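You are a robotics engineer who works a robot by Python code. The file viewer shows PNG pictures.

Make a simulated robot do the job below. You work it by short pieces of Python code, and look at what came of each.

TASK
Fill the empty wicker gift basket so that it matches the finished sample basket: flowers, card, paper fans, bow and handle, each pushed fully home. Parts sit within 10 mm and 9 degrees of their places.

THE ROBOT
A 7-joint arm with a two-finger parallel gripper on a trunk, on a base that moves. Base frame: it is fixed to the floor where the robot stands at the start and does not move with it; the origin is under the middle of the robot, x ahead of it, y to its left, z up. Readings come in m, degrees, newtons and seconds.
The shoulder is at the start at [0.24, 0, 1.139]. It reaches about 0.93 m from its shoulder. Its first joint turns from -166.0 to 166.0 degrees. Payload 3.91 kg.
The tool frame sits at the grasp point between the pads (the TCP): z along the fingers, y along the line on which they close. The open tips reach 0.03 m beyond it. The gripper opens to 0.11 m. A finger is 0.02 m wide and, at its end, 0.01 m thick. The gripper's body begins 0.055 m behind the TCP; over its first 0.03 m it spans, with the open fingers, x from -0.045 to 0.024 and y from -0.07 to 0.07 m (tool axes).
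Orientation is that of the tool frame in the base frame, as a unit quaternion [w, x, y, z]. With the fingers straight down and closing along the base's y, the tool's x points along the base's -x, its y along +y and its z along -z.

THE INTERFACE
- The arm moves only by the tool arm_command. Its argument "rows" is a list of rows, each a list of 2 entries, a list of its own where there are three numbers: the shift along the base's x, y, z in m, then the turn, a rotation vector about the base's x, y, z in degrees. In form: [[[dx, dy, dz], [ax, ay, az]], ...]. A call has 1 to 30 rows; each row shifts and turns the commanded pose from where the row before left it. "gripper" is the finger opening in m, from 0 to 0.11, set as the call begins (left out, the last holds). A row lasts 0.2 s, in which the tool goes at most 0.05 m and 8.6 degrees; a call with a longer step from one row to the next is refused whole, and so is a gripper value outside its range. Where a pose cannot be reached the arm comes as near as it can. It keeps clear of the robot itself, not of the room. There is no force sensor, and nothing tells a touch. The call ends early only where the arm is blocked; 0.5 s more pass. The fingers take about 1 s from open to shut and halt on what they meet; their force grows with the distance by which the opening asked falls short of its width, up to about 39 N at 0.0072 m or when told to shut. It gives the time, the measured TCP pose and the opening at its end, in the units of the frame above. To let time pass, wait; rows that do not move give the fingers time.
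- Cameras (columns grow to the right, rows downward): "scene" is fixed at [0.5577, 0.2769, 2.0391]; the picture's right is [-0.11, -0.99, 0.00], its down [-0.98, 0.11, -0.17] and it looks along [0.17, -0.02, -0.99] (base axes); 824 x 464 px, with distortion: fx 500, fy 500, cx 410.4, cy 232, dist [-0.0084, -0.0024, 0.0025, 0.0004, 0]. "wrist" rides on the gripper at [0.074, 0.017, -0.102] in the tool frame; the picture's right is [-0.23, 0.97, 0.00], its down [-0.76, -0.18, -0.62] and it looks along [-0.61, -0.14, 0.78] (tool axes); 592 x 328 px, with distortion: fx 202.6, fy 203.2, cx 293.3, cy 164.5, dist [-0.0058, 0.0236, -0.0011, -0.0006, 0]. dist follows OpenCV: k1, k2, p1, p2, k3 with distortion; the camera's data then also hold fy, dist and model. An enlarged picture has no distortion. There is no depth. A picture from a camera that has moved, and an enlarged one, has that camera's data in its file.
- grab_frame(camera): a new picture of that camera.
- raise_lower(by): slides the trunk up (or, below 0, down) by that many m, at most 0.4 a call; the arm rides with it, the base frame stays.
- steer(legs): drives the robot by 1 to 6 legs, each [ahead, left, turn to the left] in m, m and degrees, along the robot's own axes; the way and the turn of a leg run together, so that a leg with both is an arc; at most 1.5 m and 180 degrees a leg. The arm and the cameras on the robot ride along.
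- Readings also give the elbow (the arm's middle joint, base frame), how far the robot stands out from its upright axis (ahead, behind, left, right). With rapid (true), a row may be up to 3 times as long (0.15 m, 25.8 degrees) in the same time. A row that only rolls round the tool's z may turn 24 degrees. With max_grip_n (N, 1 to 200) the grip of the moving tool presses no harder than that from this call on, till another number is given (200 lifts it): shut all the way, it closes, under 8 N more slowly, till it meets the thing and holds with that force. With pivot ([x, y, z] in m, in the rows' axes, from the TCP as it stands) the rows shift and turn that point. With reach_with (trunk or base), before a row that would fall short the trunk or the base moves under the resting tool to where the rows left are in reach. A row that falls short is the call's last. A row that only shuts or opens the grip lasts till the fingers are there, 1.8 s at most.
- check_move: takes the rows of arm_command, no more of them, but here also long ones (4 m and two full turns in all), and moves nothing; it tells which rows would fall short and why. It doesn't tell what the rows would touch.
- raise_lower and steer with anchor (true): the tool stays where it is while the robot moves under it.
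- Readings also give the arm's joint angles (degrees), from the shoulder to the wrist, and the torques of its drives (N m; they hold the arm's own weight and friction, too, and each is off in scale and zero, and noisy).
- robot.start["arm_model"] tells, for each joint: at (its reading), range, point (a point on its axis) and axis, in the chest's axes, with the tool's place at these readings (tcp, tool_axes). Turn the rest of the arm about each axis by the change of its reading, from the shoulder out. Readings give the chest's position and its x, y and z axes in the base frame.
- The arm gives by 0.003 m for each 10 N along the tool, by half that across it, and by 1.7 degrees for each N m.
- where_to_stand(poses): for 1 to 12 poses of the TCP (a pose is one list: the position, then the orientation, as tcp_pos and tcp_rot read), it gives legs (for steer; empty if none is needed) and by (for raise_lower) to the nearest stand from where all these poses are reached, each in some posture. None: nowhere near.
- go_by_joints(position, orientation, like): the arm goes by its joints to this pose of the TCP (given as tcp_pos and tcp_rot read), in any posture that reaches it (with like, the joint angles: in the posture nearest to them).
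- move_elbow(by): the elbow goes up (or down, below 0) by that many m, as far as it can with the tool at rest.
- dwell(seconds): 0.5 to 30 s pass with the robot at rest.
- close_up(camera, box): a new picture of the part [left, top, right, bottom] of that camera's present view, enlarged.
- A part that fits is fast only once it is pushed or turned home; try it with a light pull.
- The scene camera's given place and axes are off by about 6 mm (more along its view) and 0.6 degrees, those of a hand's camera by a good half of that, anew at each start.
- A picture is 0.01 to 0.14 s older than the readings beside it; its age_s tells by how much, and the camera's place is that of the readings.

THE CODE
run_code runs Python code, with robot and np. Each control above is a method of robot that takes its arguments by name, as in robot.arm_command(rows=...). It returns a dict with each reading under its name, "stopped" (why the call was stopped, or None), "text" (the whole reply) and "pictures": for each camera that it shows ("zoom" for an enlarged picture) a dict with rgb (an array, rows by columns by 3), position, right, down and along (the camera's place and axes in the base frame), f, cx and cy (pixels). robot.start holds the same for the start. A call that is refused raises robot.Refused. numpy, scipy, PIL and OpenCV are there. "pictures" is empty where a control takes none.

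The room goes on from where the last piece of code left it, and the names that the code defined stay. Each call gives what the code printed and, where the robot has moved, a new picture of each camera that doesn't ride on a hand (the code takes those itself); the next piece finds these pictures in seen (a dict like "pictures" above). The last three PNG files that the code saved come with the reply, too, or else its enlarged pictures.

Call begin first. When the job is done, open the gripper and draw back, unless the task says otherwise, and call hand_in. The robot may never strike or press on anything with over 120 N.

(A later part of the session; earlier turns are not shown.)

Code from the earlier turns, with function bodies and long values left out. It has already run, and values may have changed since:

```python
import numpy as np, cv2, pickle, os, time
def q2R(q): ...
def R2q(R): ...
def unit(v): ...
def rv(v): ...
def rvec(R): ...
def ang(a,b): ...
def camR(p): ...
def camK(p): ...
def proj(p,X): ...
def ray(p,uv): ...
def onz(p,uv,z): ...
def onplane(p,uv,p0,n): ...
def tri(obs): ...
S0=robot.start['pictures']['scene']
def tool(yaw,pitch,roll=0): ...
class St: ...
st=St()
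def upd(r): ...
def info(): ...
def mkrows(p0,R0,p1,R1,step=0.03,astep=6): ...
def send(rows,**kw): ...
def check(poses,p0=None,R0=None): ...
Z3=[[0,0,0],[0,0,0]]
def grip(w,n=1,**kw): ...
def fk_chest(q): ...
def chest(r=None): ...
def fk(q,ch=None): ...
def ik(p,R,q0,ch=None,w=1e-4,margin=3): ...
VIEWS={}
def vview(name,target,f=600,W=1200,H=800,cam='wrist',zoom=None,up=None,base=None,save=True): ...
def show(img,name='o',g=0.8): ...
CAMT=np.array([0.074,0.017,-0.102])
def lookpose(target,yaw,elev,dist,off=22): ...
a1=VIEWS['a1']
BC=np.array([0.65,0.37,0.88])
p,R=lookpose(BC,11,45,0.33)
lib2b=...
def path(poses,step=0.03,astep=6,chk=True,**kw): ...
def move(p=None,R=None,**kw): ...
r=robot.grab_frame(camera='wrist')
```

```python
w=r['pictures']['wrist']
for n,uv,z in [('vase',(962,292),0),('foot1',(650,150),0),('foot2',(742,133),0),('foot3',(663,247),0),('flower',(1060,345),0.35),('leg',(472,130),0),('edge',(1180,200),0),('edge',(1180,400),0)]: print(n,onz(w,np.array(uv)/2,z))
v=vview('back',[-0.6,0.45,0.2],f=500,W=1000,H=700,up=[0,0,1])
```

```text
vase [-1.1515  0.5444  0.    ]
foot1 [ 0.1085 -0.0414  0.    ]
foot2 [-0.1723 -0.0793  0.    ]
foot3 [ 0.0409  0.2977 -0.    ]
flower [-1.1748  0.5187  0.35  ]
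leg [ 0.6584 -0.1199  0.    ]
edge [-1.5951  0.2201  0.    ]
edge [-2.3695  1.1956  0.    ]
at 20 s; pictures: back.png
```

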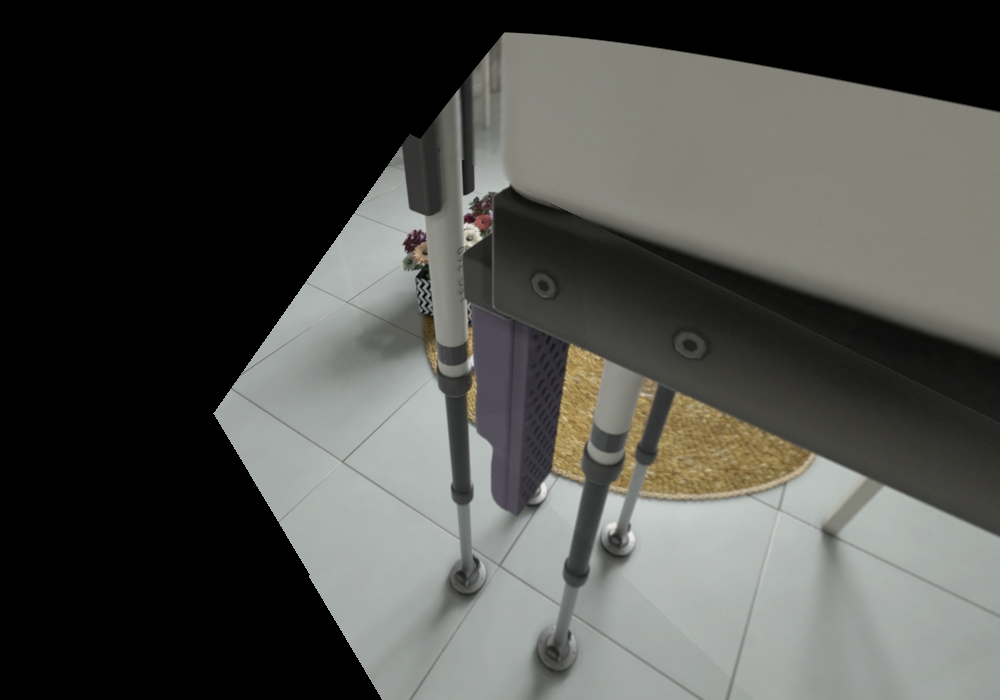

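```python
upd(robot.steer(legs=[[-0.18,0,0]]));info()
path([(np.array([0.3,-0.1,1.25]),tool(-30,75)),(np.array([0.45,0.3,1.2]),tool(11,45))]);info()
for i in range(3):
    upd(robot.dwell(seconds=0.5));print(st.p,rvec(st.R@tool(11,45).T))
for i in range(3):
    send([Z3]);print(st.p,rvec(st.R@tool(11,45).T))
for i in range(3):
    send([[[0.01,0,0],[0,0,0]]]);print(st.p,rvec(st.R@tool(11,45).T),fk(st.q)[0])
for i in range(3):
    send([[[-0.01,0,0],[0,0,0]]]);print(st.p,rvec(st.R@tool(11,45).T),fk(st.q)[0])
```

```text
t 21.4 tcp [ 0.1201 -0.3614  1.255 ] z [-0.001  -0.0044 -1.    ] x [ 0.1984 -0.9801  0.0041] gap 0.1101 
 q [ 41.9 119.   72.7  80.5  62.7 109.4 -41.7] elbow [0.2613, -0.059, 1.323] base [-0.2215, 0.0817, 11.6] chest z 1.1396
t 27.0 tcp [0.4496 0.3015 1.1982] z [ 0.6947  0.1317 -0.7072] x [0.695  0.1308 0.7071] gap 0.1101 
 q [-73.4  90.9  54.5 126.6 103.3  89.8 -49.4] elbow [0.0743, 0.4851, 1.169] base [-0.2221, 0.0826, 11.5] chest z 1.1397
[0.4487 0.3017 1.1973] [ 0.2497  0.0322 -0.2151]
[0.4487 0.3016 1.1973] [ 0.2497  0.0322 -0.2151]
[0.4487 0.3016 1.1973] [ 0.2497  0.0322 -0.2151]
[0.4487 0.3016 1.1973] [ 0.2497  0.0322 -0.2151]
[0.4487 0.3016 1.1973] [ 0.2497  0.0322 -0.2151]
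[0.4487 0.3016 1.1973] [ 0.2497  0.0322 -0.2151]
[0.4589 0.3024 1.1969] [ 0.2913  0.249  -0.0577] [0.4582 0.3027 1.1982]
[0.4706 0.3017 1.1978] [ 0.2913  0.249  -0.0577] [0.4685 0.3037 1.1985]
[0.4803 0.302  1.1999] [ 0.2913  0.249  -0.0577] [0.4788 0.3023 1.2003]
[0.4712 0.3012 1.2001] [ 0.2061  0.028  -0.1097] [0.4692 0.302  1.2004]
[0.4613 0.3009 1.1988] [ 0.1007  0.0178 -0.1534] [0.4599 0.3022 1.1999]
[0.4518 0.3015 1.2008] [ 0.1444  0.022  -0.2588] [0.4505 0.3026 1.2014]
at 33 s; pictures: scene
```

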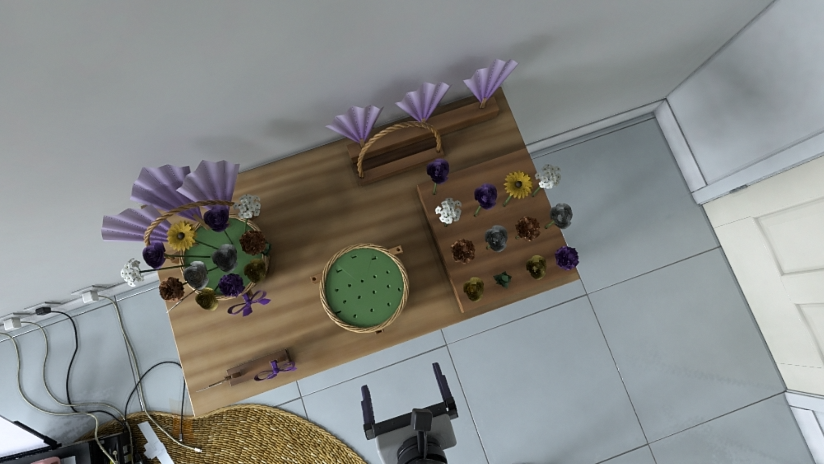

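```python
def survey(name,target,yaw,elev,dist,f=900,W=1100,H=800,off=22,roll=0,via=None,save=True):
    p,R=lookpose(target,yaw,elev,dist,off)
    if roll:
        c=p+R@CAMT; R=rv(tool(yaw,elev)[:,2]*roll)@R; p=c-R@CAMT
    print(name,p)
    path((via or [])+[(p,R)]); upd(robot.dwell(seconds=0.5))
    return vview(name,target,f=f,W=W,H=H,save=save)
survey('c1',BC,11,75,0.30)
survey('c2',BC,11,42,0.33)
survey('c3',BC,-20,55,0.33)
info()
```

```text
c1 [0.5728 0.3723 1.0438]
OFF by [-4.0812 -0.0084 -2.2826] 0.20558832432984137
c2 [0.4753 0.3534 0.9964]
c3 [0.5205 0.4352 1.0327]
t 40.5 tcp [0.5206 0.4369 1.0347] z [ 0.7863 -0.2897 -0.5457] x [ 0.514  -0.1835  0.8379] gap 0.1101 
 q [-86.   83.8  84.  102.6  75.2  43.   23. ] elbow [0.003, 0.4901, 1.1057] base [-0.2221, 0.0826, 11.5] chest z 1.1386
at 40 s; pictures: scene, c1.png, c2.png, c3.png
```

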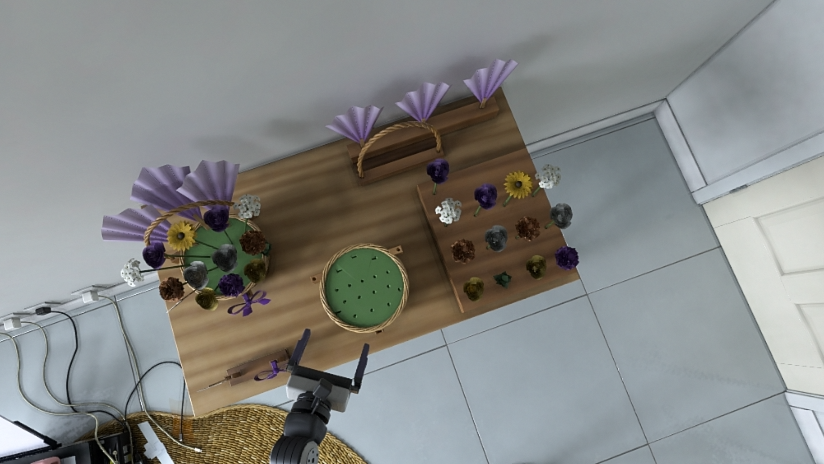

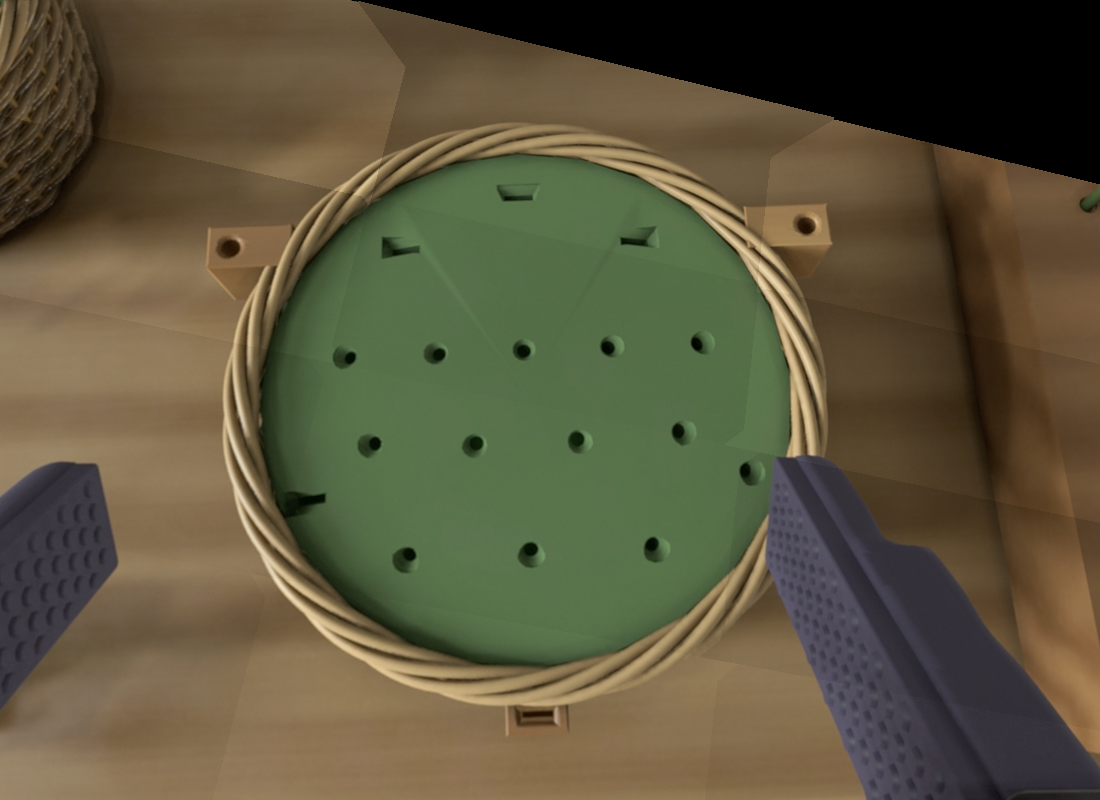

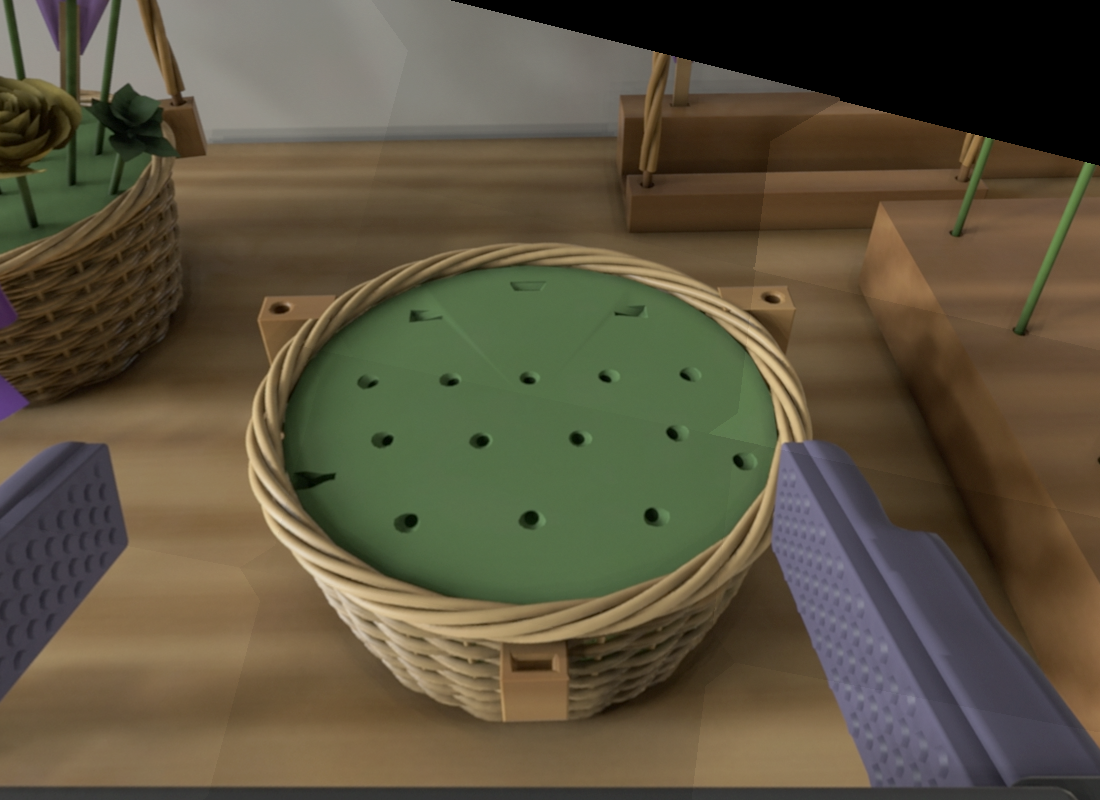

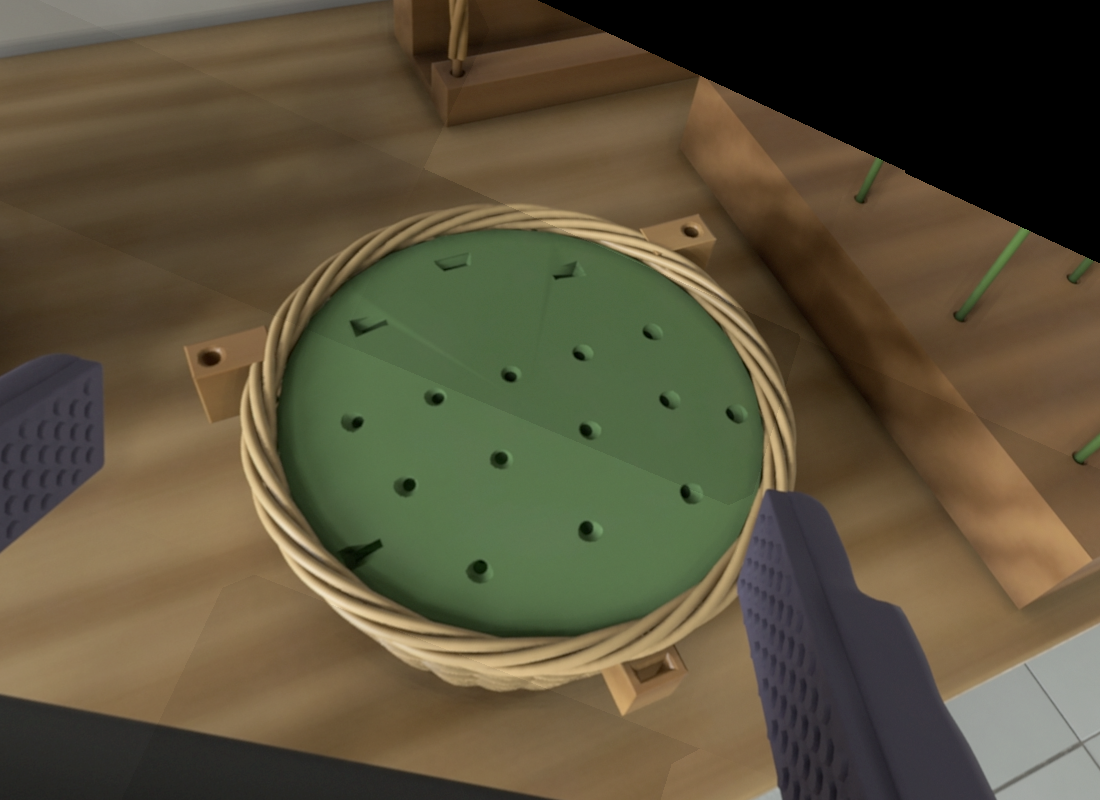

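```python
SC=np.array([0.75,0.70,0.98])
survey('s1',SC,11,24,0.52,f=1000,W=1100,H=950,via=[(st.p+[0,0,0.08],st.R)])
survey('s2',SC,45,26,0.48,f=1000,W=1100,H=950)
info()
```

```text
s1 [0.378 0.645 1.114]
s2 [0.5012 0.4753 1.1095]
t 47.9 tcp [0.5016 0.4741 1.1062] z [ 0.7059  0.7048 -0.0696] x [0.048  0.0505 0.9976] gap 0.1101 
 q [-79.7 100.5  98.5 124.3  -5.  -76.3  77.6] elbow [0.0384, 0.4835, 1.197] base [-0.2221, 0.0826, 11.5] chest z 1.138
at 48 s; pictures: scene, s1.png, s2.png
```

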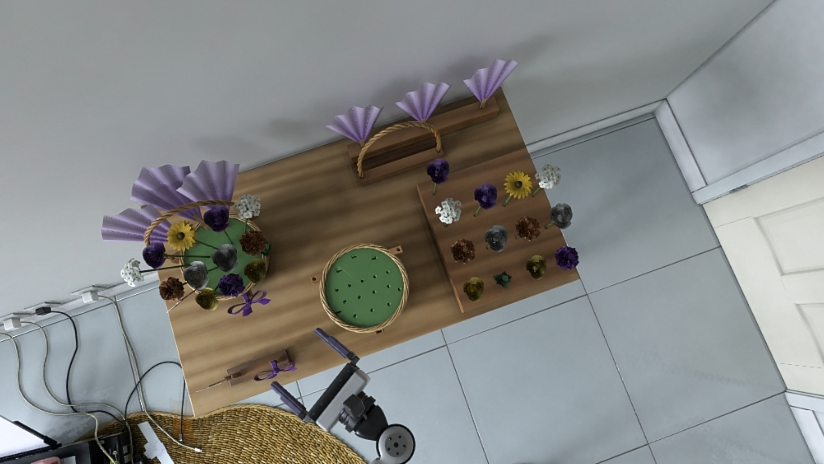

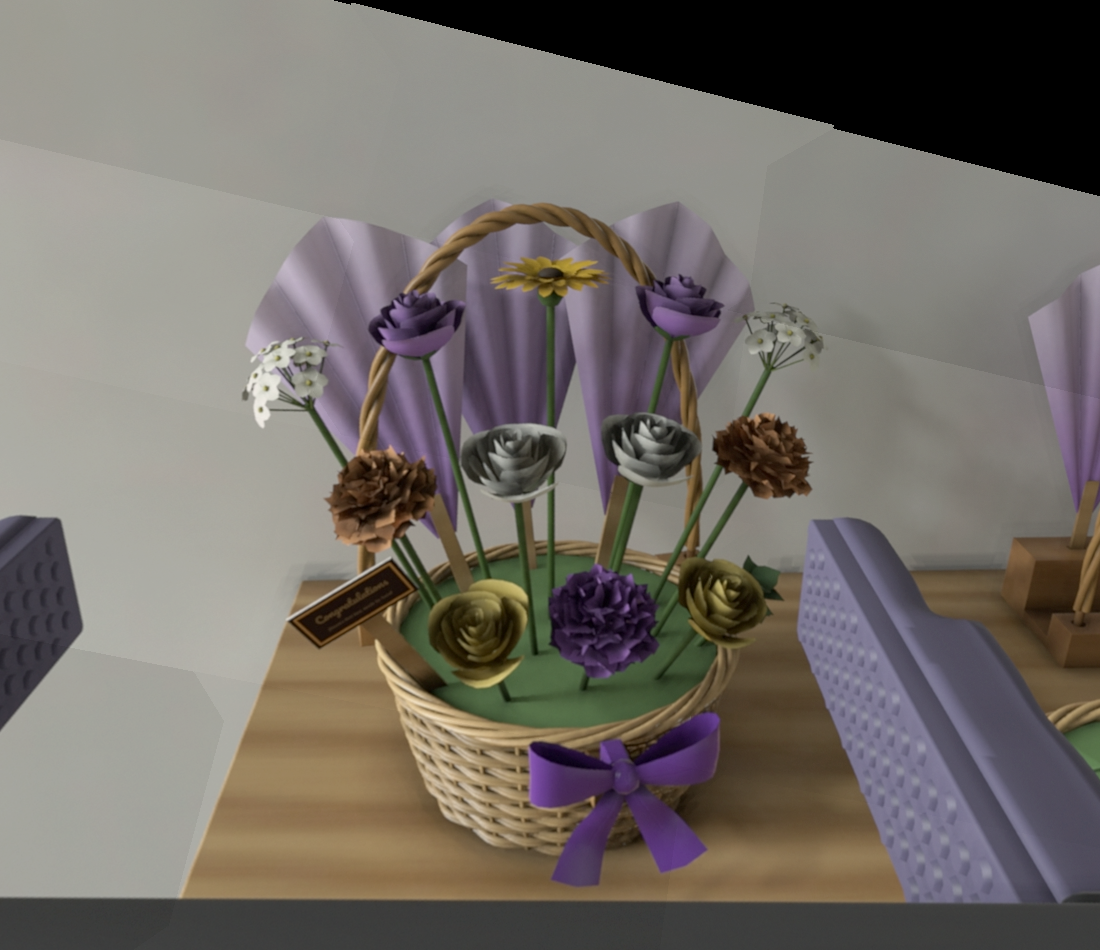

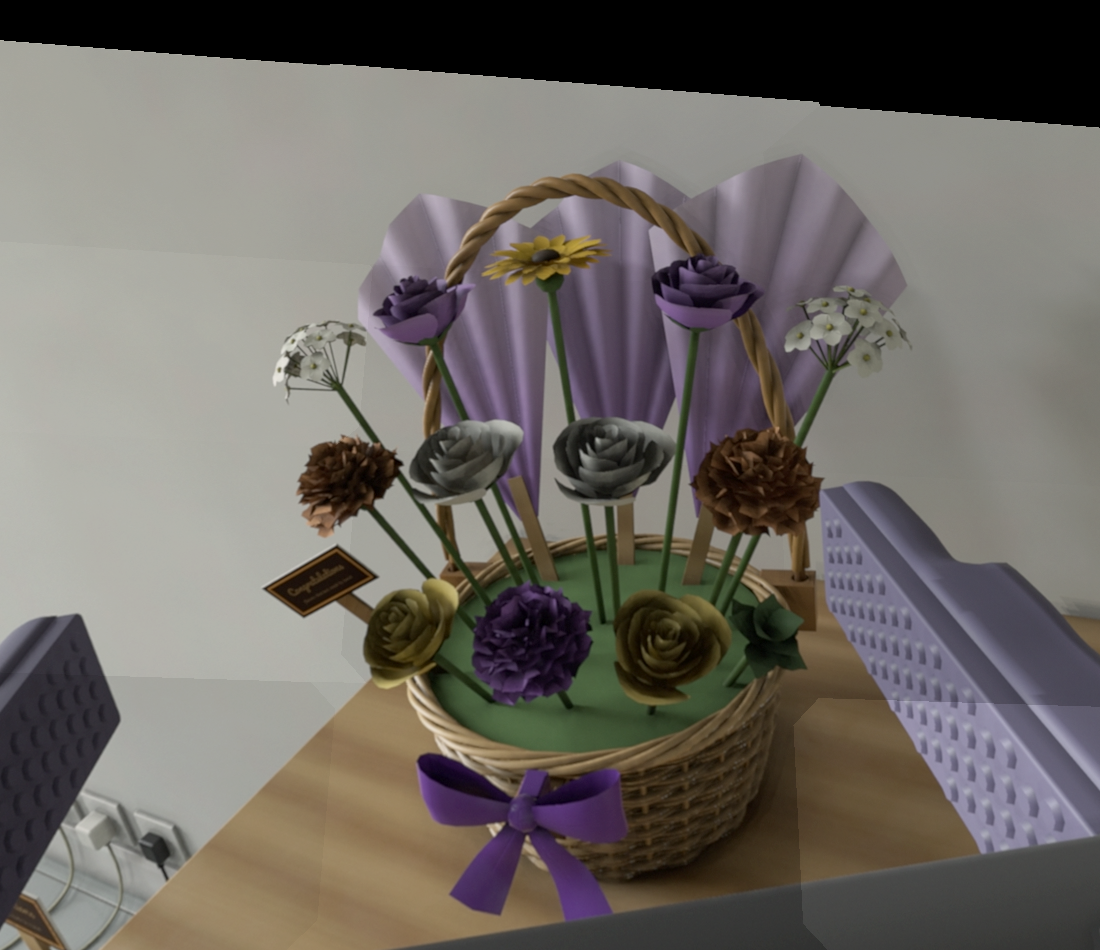

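```python
survey('s3',SC,72,30,0.44,f=1000,W=1100,H=950)
info()
survey('s4',SC+[0,0,-0.03],25,50,0.45,f=1100,W=1100,H=950)
info()
```

```text
s3 [0.6441 0.4291 1.1125]
OFF by [-0.7112  5.679   1.8755] 0.5358354079069165
t 50.0 tcp [0.6436 0.4347 1.1142] z [ 0.306   0.9412 -0.143 ] x [0.0419 0.1368 0.9897] gap 0.1101 
 q [ -41.6   96.7   96.4   84.8  -17.1 -101.9   82.1] elbow [0.2546, 0.3959, 1.1765] base [-0.2221, 0.0826, 11.5] chest z 1.138
s4 [0.5308 0.6165 1.1815]
OFF by [ 3.8013 -3.8422 -0.9958] 0.4290891370081698
t 52.8 tcp [0.5334 0.6123 1.1796] z [ 0.8005  0.3792 -0.4641] x [0.4201 0.1971 0.8858] gap 0.1101 
 q [-83.6 103.   83.2  90.3 -72.2 -40.3 144.9] elbow [0.0182, 0.4826, 1.2258] base [-0.2221, 0.0826, 11.5] chest z 1.1408
at 53 s; pictures: scene, s3.png, s4.png
```

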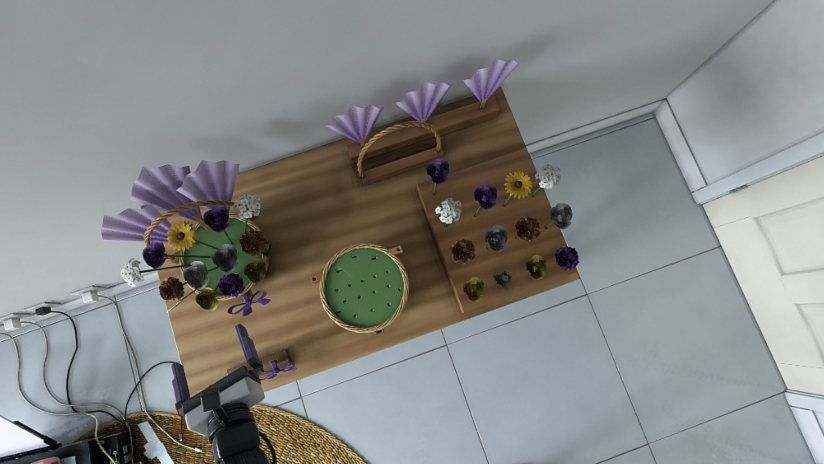

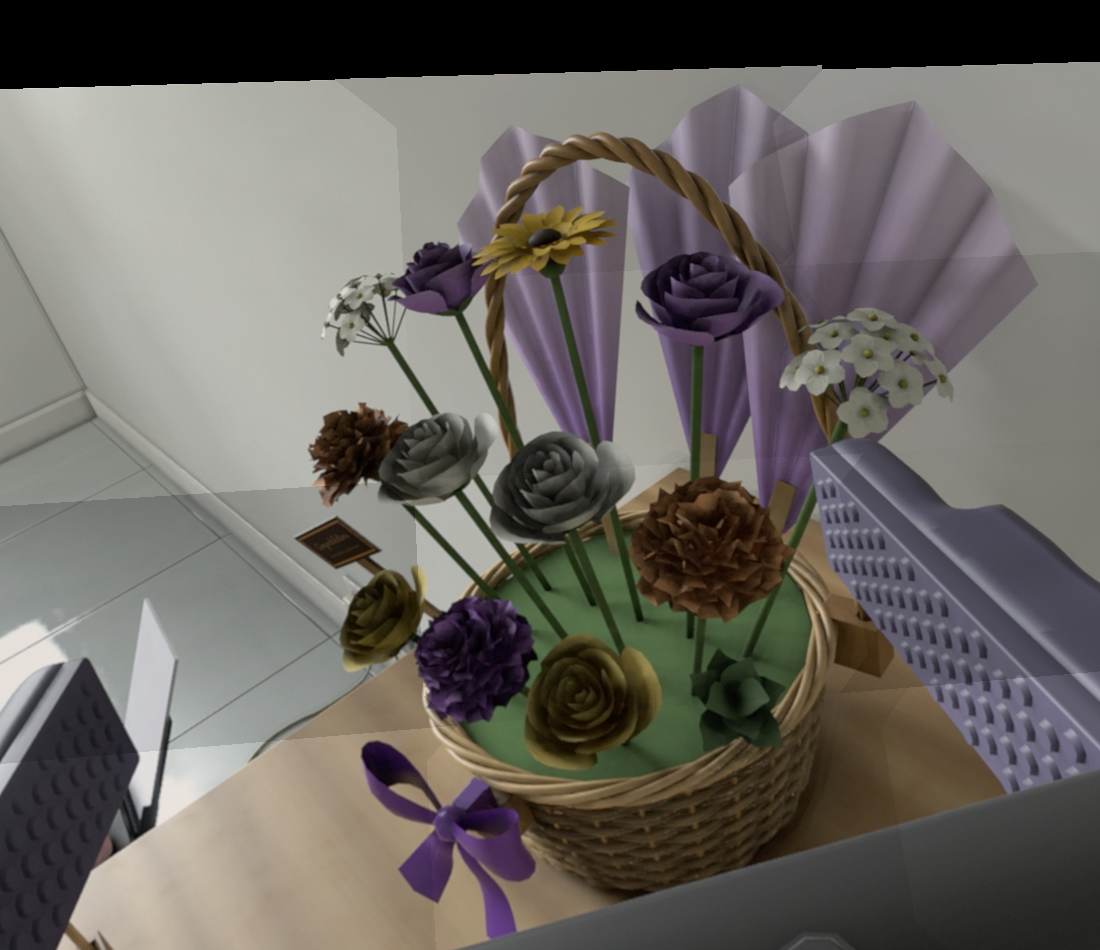

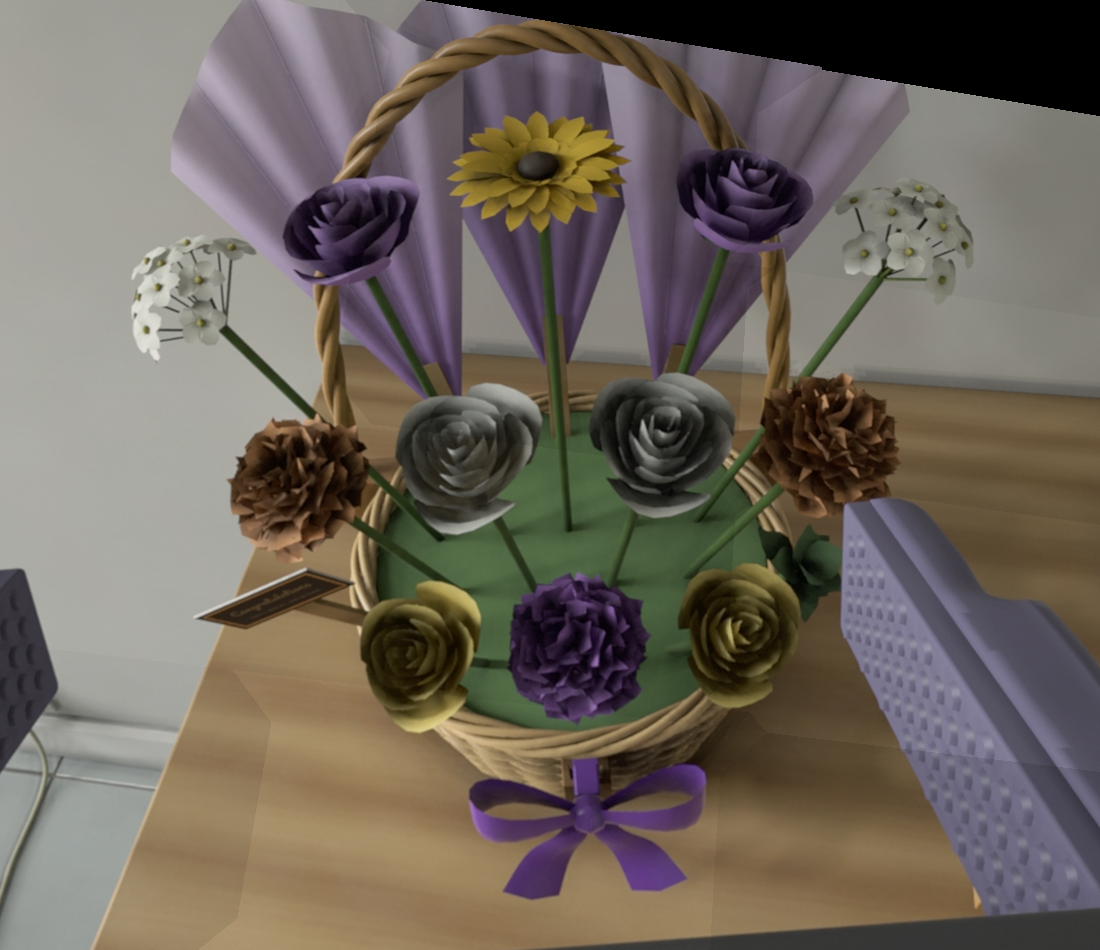

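```python
CB=np.array([0.47,0.68,0.86])
survey('k1',CB,45,42,0.36,f=1000,W=1200,H=700,via=[(np.array([0.42,0.55,1.15]),tool(30,20))])
info()
survey('k2',CB,20,60,0.33,f=1000,W=1200,H=700)
info()
```

```text
k1 [0.3187 0.5527 0.9965]
OFF by [ 0.1159 -3.9257  2.4363] 0.41198414194416794
t 56.1 tcp [0.3191 0.549  0.9986] z [ 0.6649  0.6601 -0.3496] x [0.25   0.2444 0.9369] gap 0.1101 
 q [-117.3   76.    97.7  135.3  -12.9  -56.5  110.6] elbow [-0.1799, 0.4232, 1.0487] base [-0.2221, 0.0826, 11.5] chest z 1.1413
k2 [0.3419 0.6514 1.0247]
Traceback (most recent call last):
  File "code18", line 5, in <module>
    survey('k2',CB,20,60,0.33,f=1000,W=1200,H=700)
    ~~~~~~^^^^^^^^^^^^^^^^^^^^^^^^^^^^^^^^^^^^^^^^
  File "code15", line 7, in survey
    path((via or [])+[(p,R)]); upd(robot.dwell(seconds=0.5))
    ~~~~^^^^^^^^^^^^^^^^^^^^^
RuntimeError: would fall short: row 1 (row 1: the arm would meet the robot's body; short by 0.021 m and 6.0 degrees; another posture of the arm reaches the last pose; with reach_with the robot looks for a place from which the rows are in reach)
at 56 s; pictures: scene, k1.png
```

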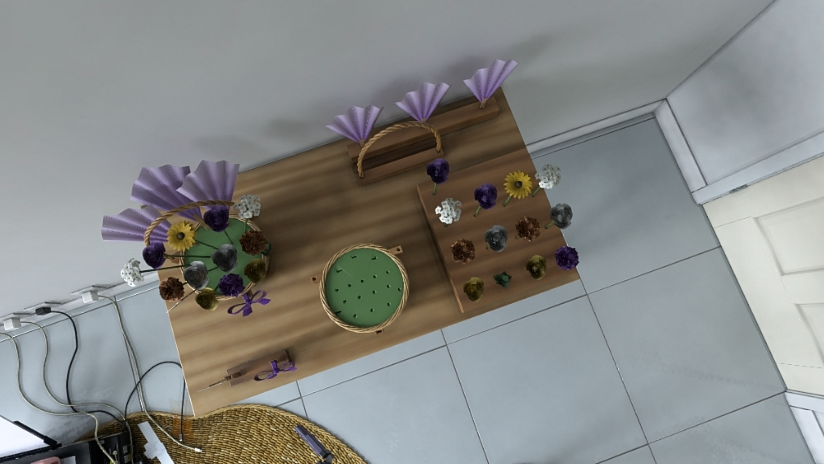

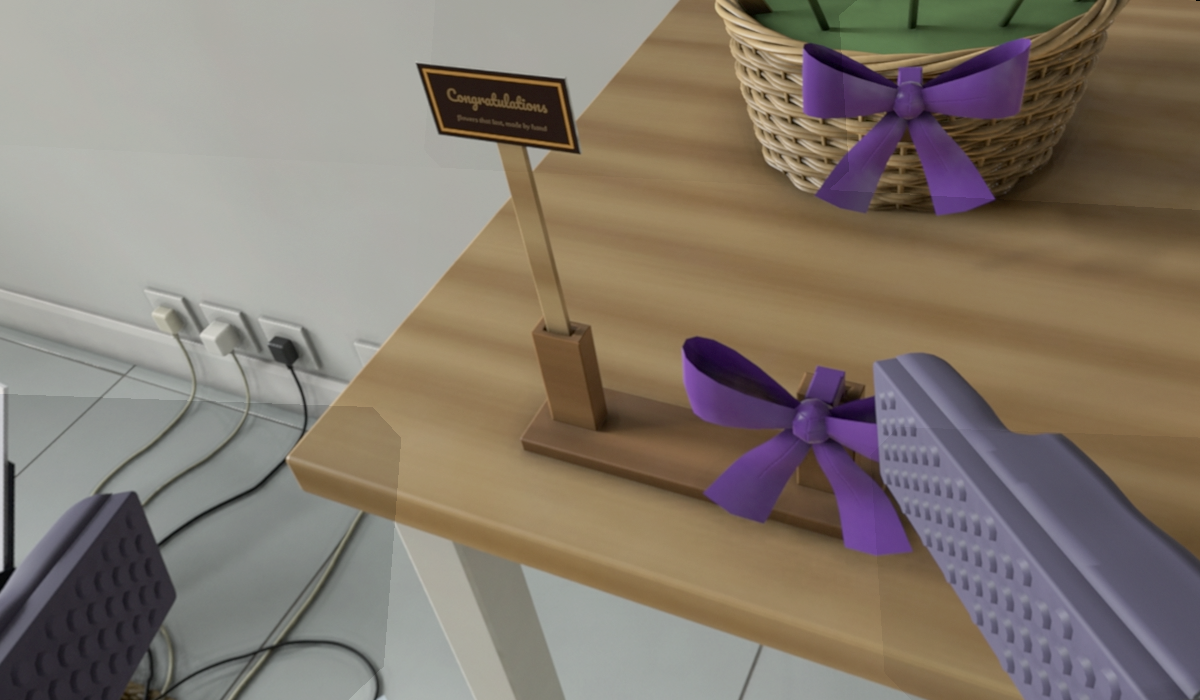

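```python
CB2=np.array([0.48,0.62,0.85])
survey('k2',CB2,85,48,0.30,f=1100,W=1100,H=800)
info()
RC=np.array([0.73,0.04,0.92])
survey('r1',RC,11,22,0.46,f=950,W=1300,H=800,via=[(np.array([0.42,0.40,1.12]),tool(30,20))])
info()
```

```text
k2 [0.4507 0.4805 0.9617]
t 58.7 tcp [0.4498 0.4823 0.9604] z [ 0.0793  0.8958 -0.4373] x [0.0388 0.4355 0.8993] gap 0.1101 
 q [ -63.5   47.1   71.7  111.7   20.3 -114.   110.5] elbow [0.1148, 0.3819, 0.9027] base [-0.2221, 0.0826, 11.5] chest z 1.1387
r1 [ 0.4082 -0.0052  1.0183]
Traceback (most recent call last):
  File "code19", line 6, in <module>
    survey('r1',RC,11,22,0.46,f=950,W=1300,H=800,via=[(np.array([0.42,0.40,1.12]),tool(30,20))])
    ~~~~~~^^^^^^^^^^^^^^^^^^^^^^^^^^^^^^^^^^^^^^^^^^^^^^^^^^^^^^^^^^^^^^^^^^^^^^^^^^^^^^^^^^^^^^
  File "code15", line 7, in survey
    path((via or [])+[(p,R)]); upd(robot.dwell(seconds=0.5))
    ~~~~^^^^^^^^^^^^^^^^^^^^^
RuntimeError: would fall short: row 2 (row 2: joint 4 at its end (1 is at the shoulder); short by 0.372 m and 24.0 degrees; another posture of the arm reaches the last pose; with reach_with the robot looks for a place from which the rows are in reach)
at 59 s; pictures: scene, k2.png
```

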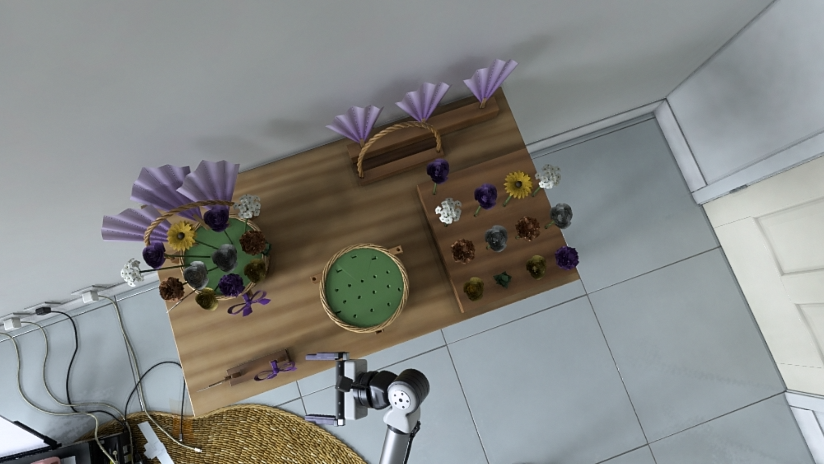

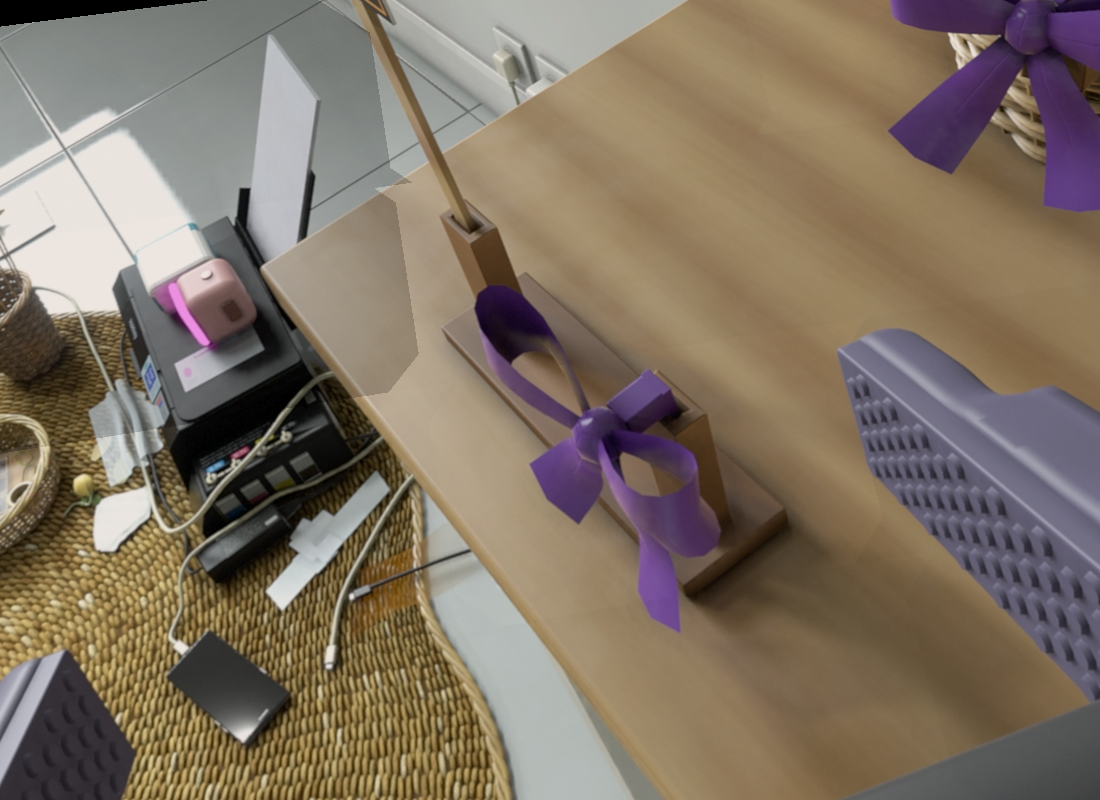

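```python
survey('r1',RC,0,30,0.37,f=850,W=1400,H=800,via=[(np.array([0.48,0.45,1.12]),tool(40,25)),(np.array([0.53,0.30,1.12]),tool(10,15))])
info()
survey('r2',RC,-35,30,0.42,f=900,W=1400,H=800)
info()
```

```text
r1 [0.5003 0.057  1.0175]
t 64.2 tcp [0.4995 0.0562 1.0183] z [ 0.991 -0.003 -0.134] x [0.1341 0.0026 0.991 ] gap 0.1101 
 q [-54.9  31.6  91.8 140.5  18.3 -71.1 137.2] elbow [0.1229, 0.2865, 0.8322] base [-0.2221, 0.0826, 11.5] chest z 1.138
r2 [0.5161 0.2105 1.0425]
t 66.9 tcp [0.5128 0.2117 1.0415] z [ 0.8112 -0.5674 -0.1418] x [ 0.1164 -0.081   0.9899] gap 0.1101 
 q [-80.8  92.9 102.6 125.  -58.9   4.4 154. ] elbow [0.0324, 0.4922, 1.1478] base [-0.2221, 0.0826, 11.5] chest z 1.1379
at 67 s; pictures: scene, r1.png, r2.png
```

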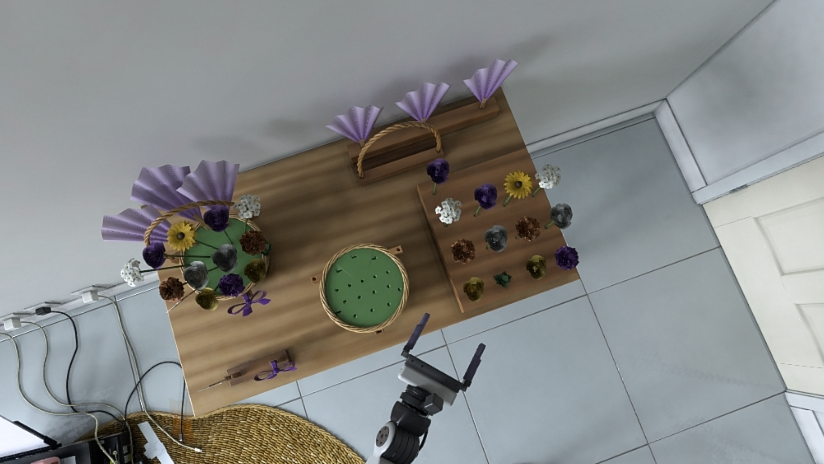

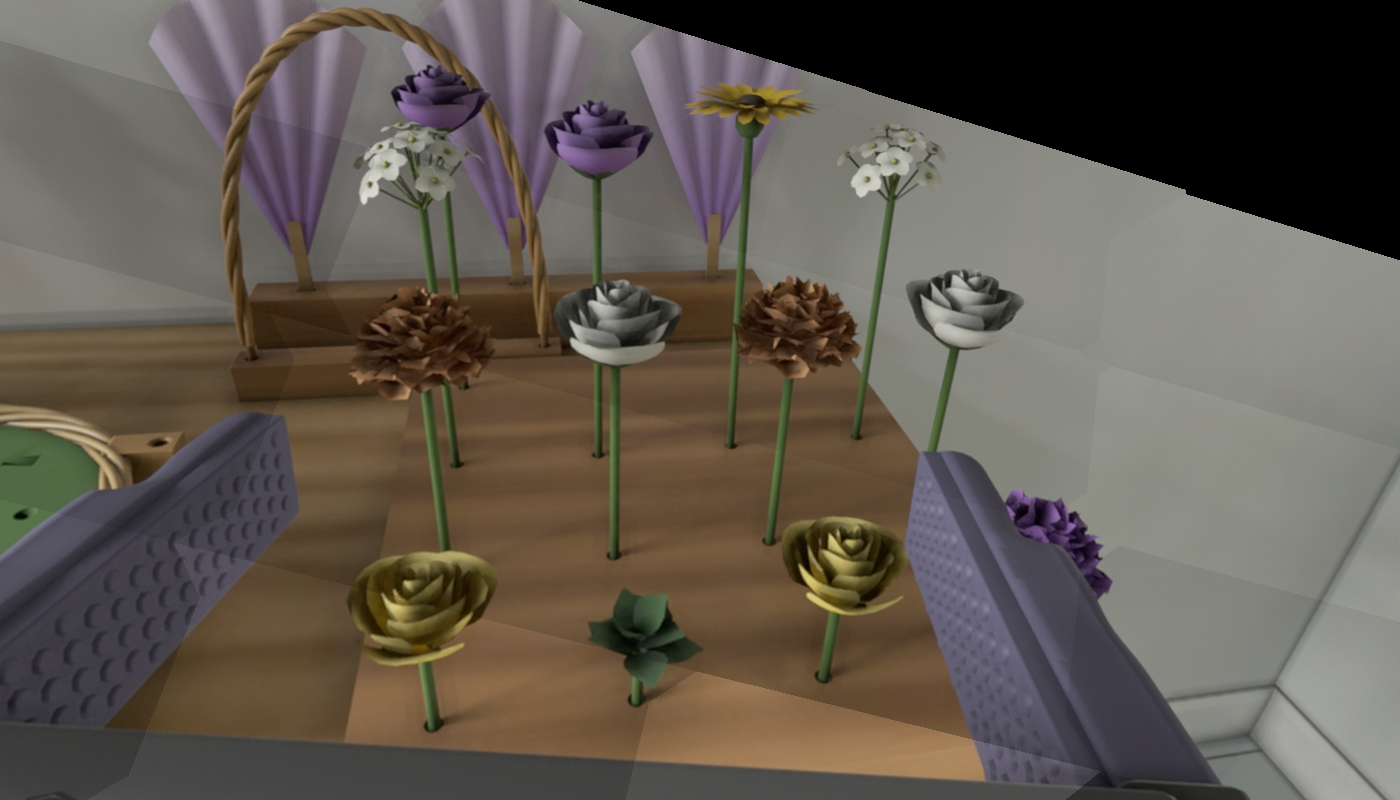

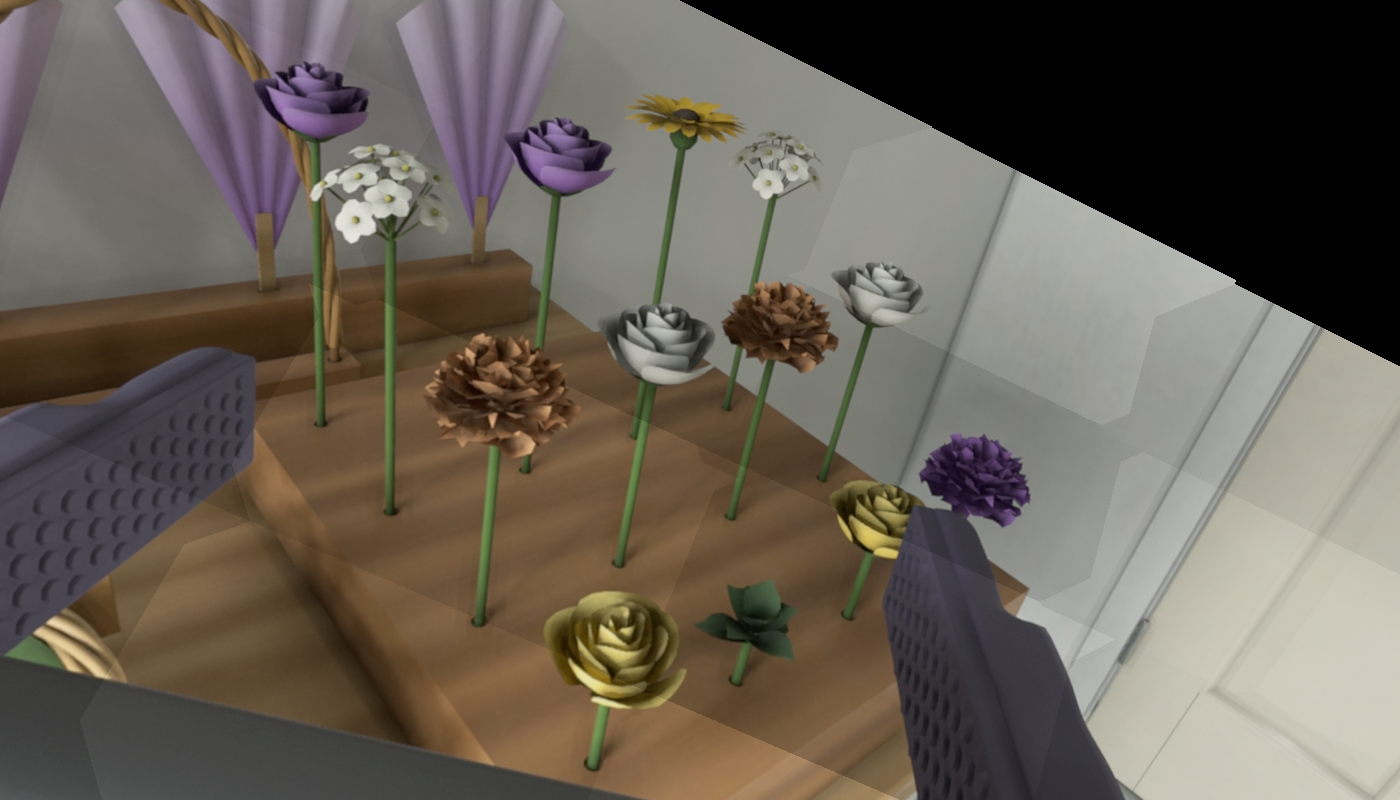

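```python
HN=['B1','B2','B3','B4','B5','M1','M2','M3','M4','S','F1','F2','F3']
HP={'c1':[(344,357),(435,353),(523,350),(612,346),(702,343),(369,446),(474,446),(580,441),(684,433),(752,473),(405,560),(531,555),(657,550)],
'c2':[(368,382),(450,380),(529,378),(609,376),(690,374),(382,440),(481,441),(580,438),(678,433),(745,462),(406,523),(532,520),(656,517)],
'c3':[(352,422),(435,398),(511,375),(582,353),(652,332),(405,487),(501,460),(590,430),(669,400),(736,413),(480,572),(590,531),(691,494)],
'b1':[(348,401),(438,398),(527,396),(615,393),(706,390),(372,490),(477,491),(582,488),(686,481),(754,522),(407,605),(532,601),(657,597)],
'b2':[(353,359),(442,356),(529,354),(616,351),(705,348),(374,442),(479,443),(584,440),(687,432),(757,471),(406,554),(534,549),(662,545)]}
H0={}
for i,n in enumerate(HN):
    X,res=tri([(VIEWS[k],HP[k][i]) for k in ('c1','c2','c3')]);H0[n]=X
    print(n,X,res.round(2),[ (proj(VIEWS[k],X)-HP[k][i]).round(1) for k in ('b1','b2')])
def rectify(v,c,z,half=0.1,s=6000,yaw=11.,):
    n=int(2*half*s);g=(np.arange(n)-(n-1)/2)/s
    u=np.array([np.cos(np.radians(yaw)),np.sin(np.radians(yaw)),0]);l=np.array([-u[1],u[0],0])
    P=np.array([c[0],c[1],z])-g[None,:,None]*l-g[:,None,None]*u
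    uv=proj(v,P.reshape(-1,3)).reshape(n,n,2).astype('f4')
    return cv2.remap(v['rgb'],uv[...,0],uv[...,1],cv2.INTER_CUBIC),P
zf=np.mean([x[2] for x in H0.values()]);print(zf)
im,_=rectify(VIEWS['c1'],H0['B3']-[0.01,0,0],zf,half=0.1,s=6000)
show(np.clip((im.astype(float)-30)*2,0,255),'o',1)
```

```text
B1 [0.6537 0.4416 0.8733] [0.71 0.32 0.41] [array([-0.9,  4.4]), array([-2.6,  3.4])]
B2 [0.6606 0.4111 0.8735] [0.89 0.29 0.65] [array([0. , 4.9]), array([-2.2,  3.7])]
B3 [0.667  0.3816 0.8741] [0.93 0.28 0.67] [array([-1. ,  4.8]), array([-2.7,  3.2])]
B4 [0.6742 0.3518 0.8739] [0.83 0.35 0.49] [array([-0.1,  4.2]), array([-2.6,  2.8])]
B5 [0.6807 0.3215 0.8745] [0.94 0.42 0.56] [array([-0.6,  5.1]), array([-3. ,  3.4])]
M1 [0.6248 0.426  0.8734] [0.62 0.19 0.44] [array([-1.2,  4.8]), array([-2.6,  4. ])]
M2 [0.6311 0.3914 0.8734] [0.83 0.28 0.57] [array([-1.1,  5.3]), array([-2.8,  4.1])]
M3 [0.639  0.3569 0.8738] [0.88 0.23 0.71] [array([-0.3,  4.7]), array([-2.3,  3.1])]
M4 [0.6484 0.3231 0.8736] [0.8  0.38 0.43] [array([-0.2,  4.1]), array([-1.8,  3.7])]
S [0.6391 0.2989 0.8734] [0.91 0.45 0.73] [array([-0.4,  3.9]), array([-2.8,  3.5])]
F1 [0.59   0.4056 0.8734] [0.83 0.18 0.79] [array([-1.3,  4.9]), array([-2.2,  3.4])]
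F2 [0.5991 0.3659 0.8735] [0.85 0.23 0.67] [array([-0.5,  5. ]), array([-2.3,  4.1])]
F3 [0.6081 0.3264 0.8734] [0.7  0.15 0.61] [array([-0.4,  5.3]), array([-3.2,  4.1])]
0.8736310238911132
at 67 s; pictures: o.png
```

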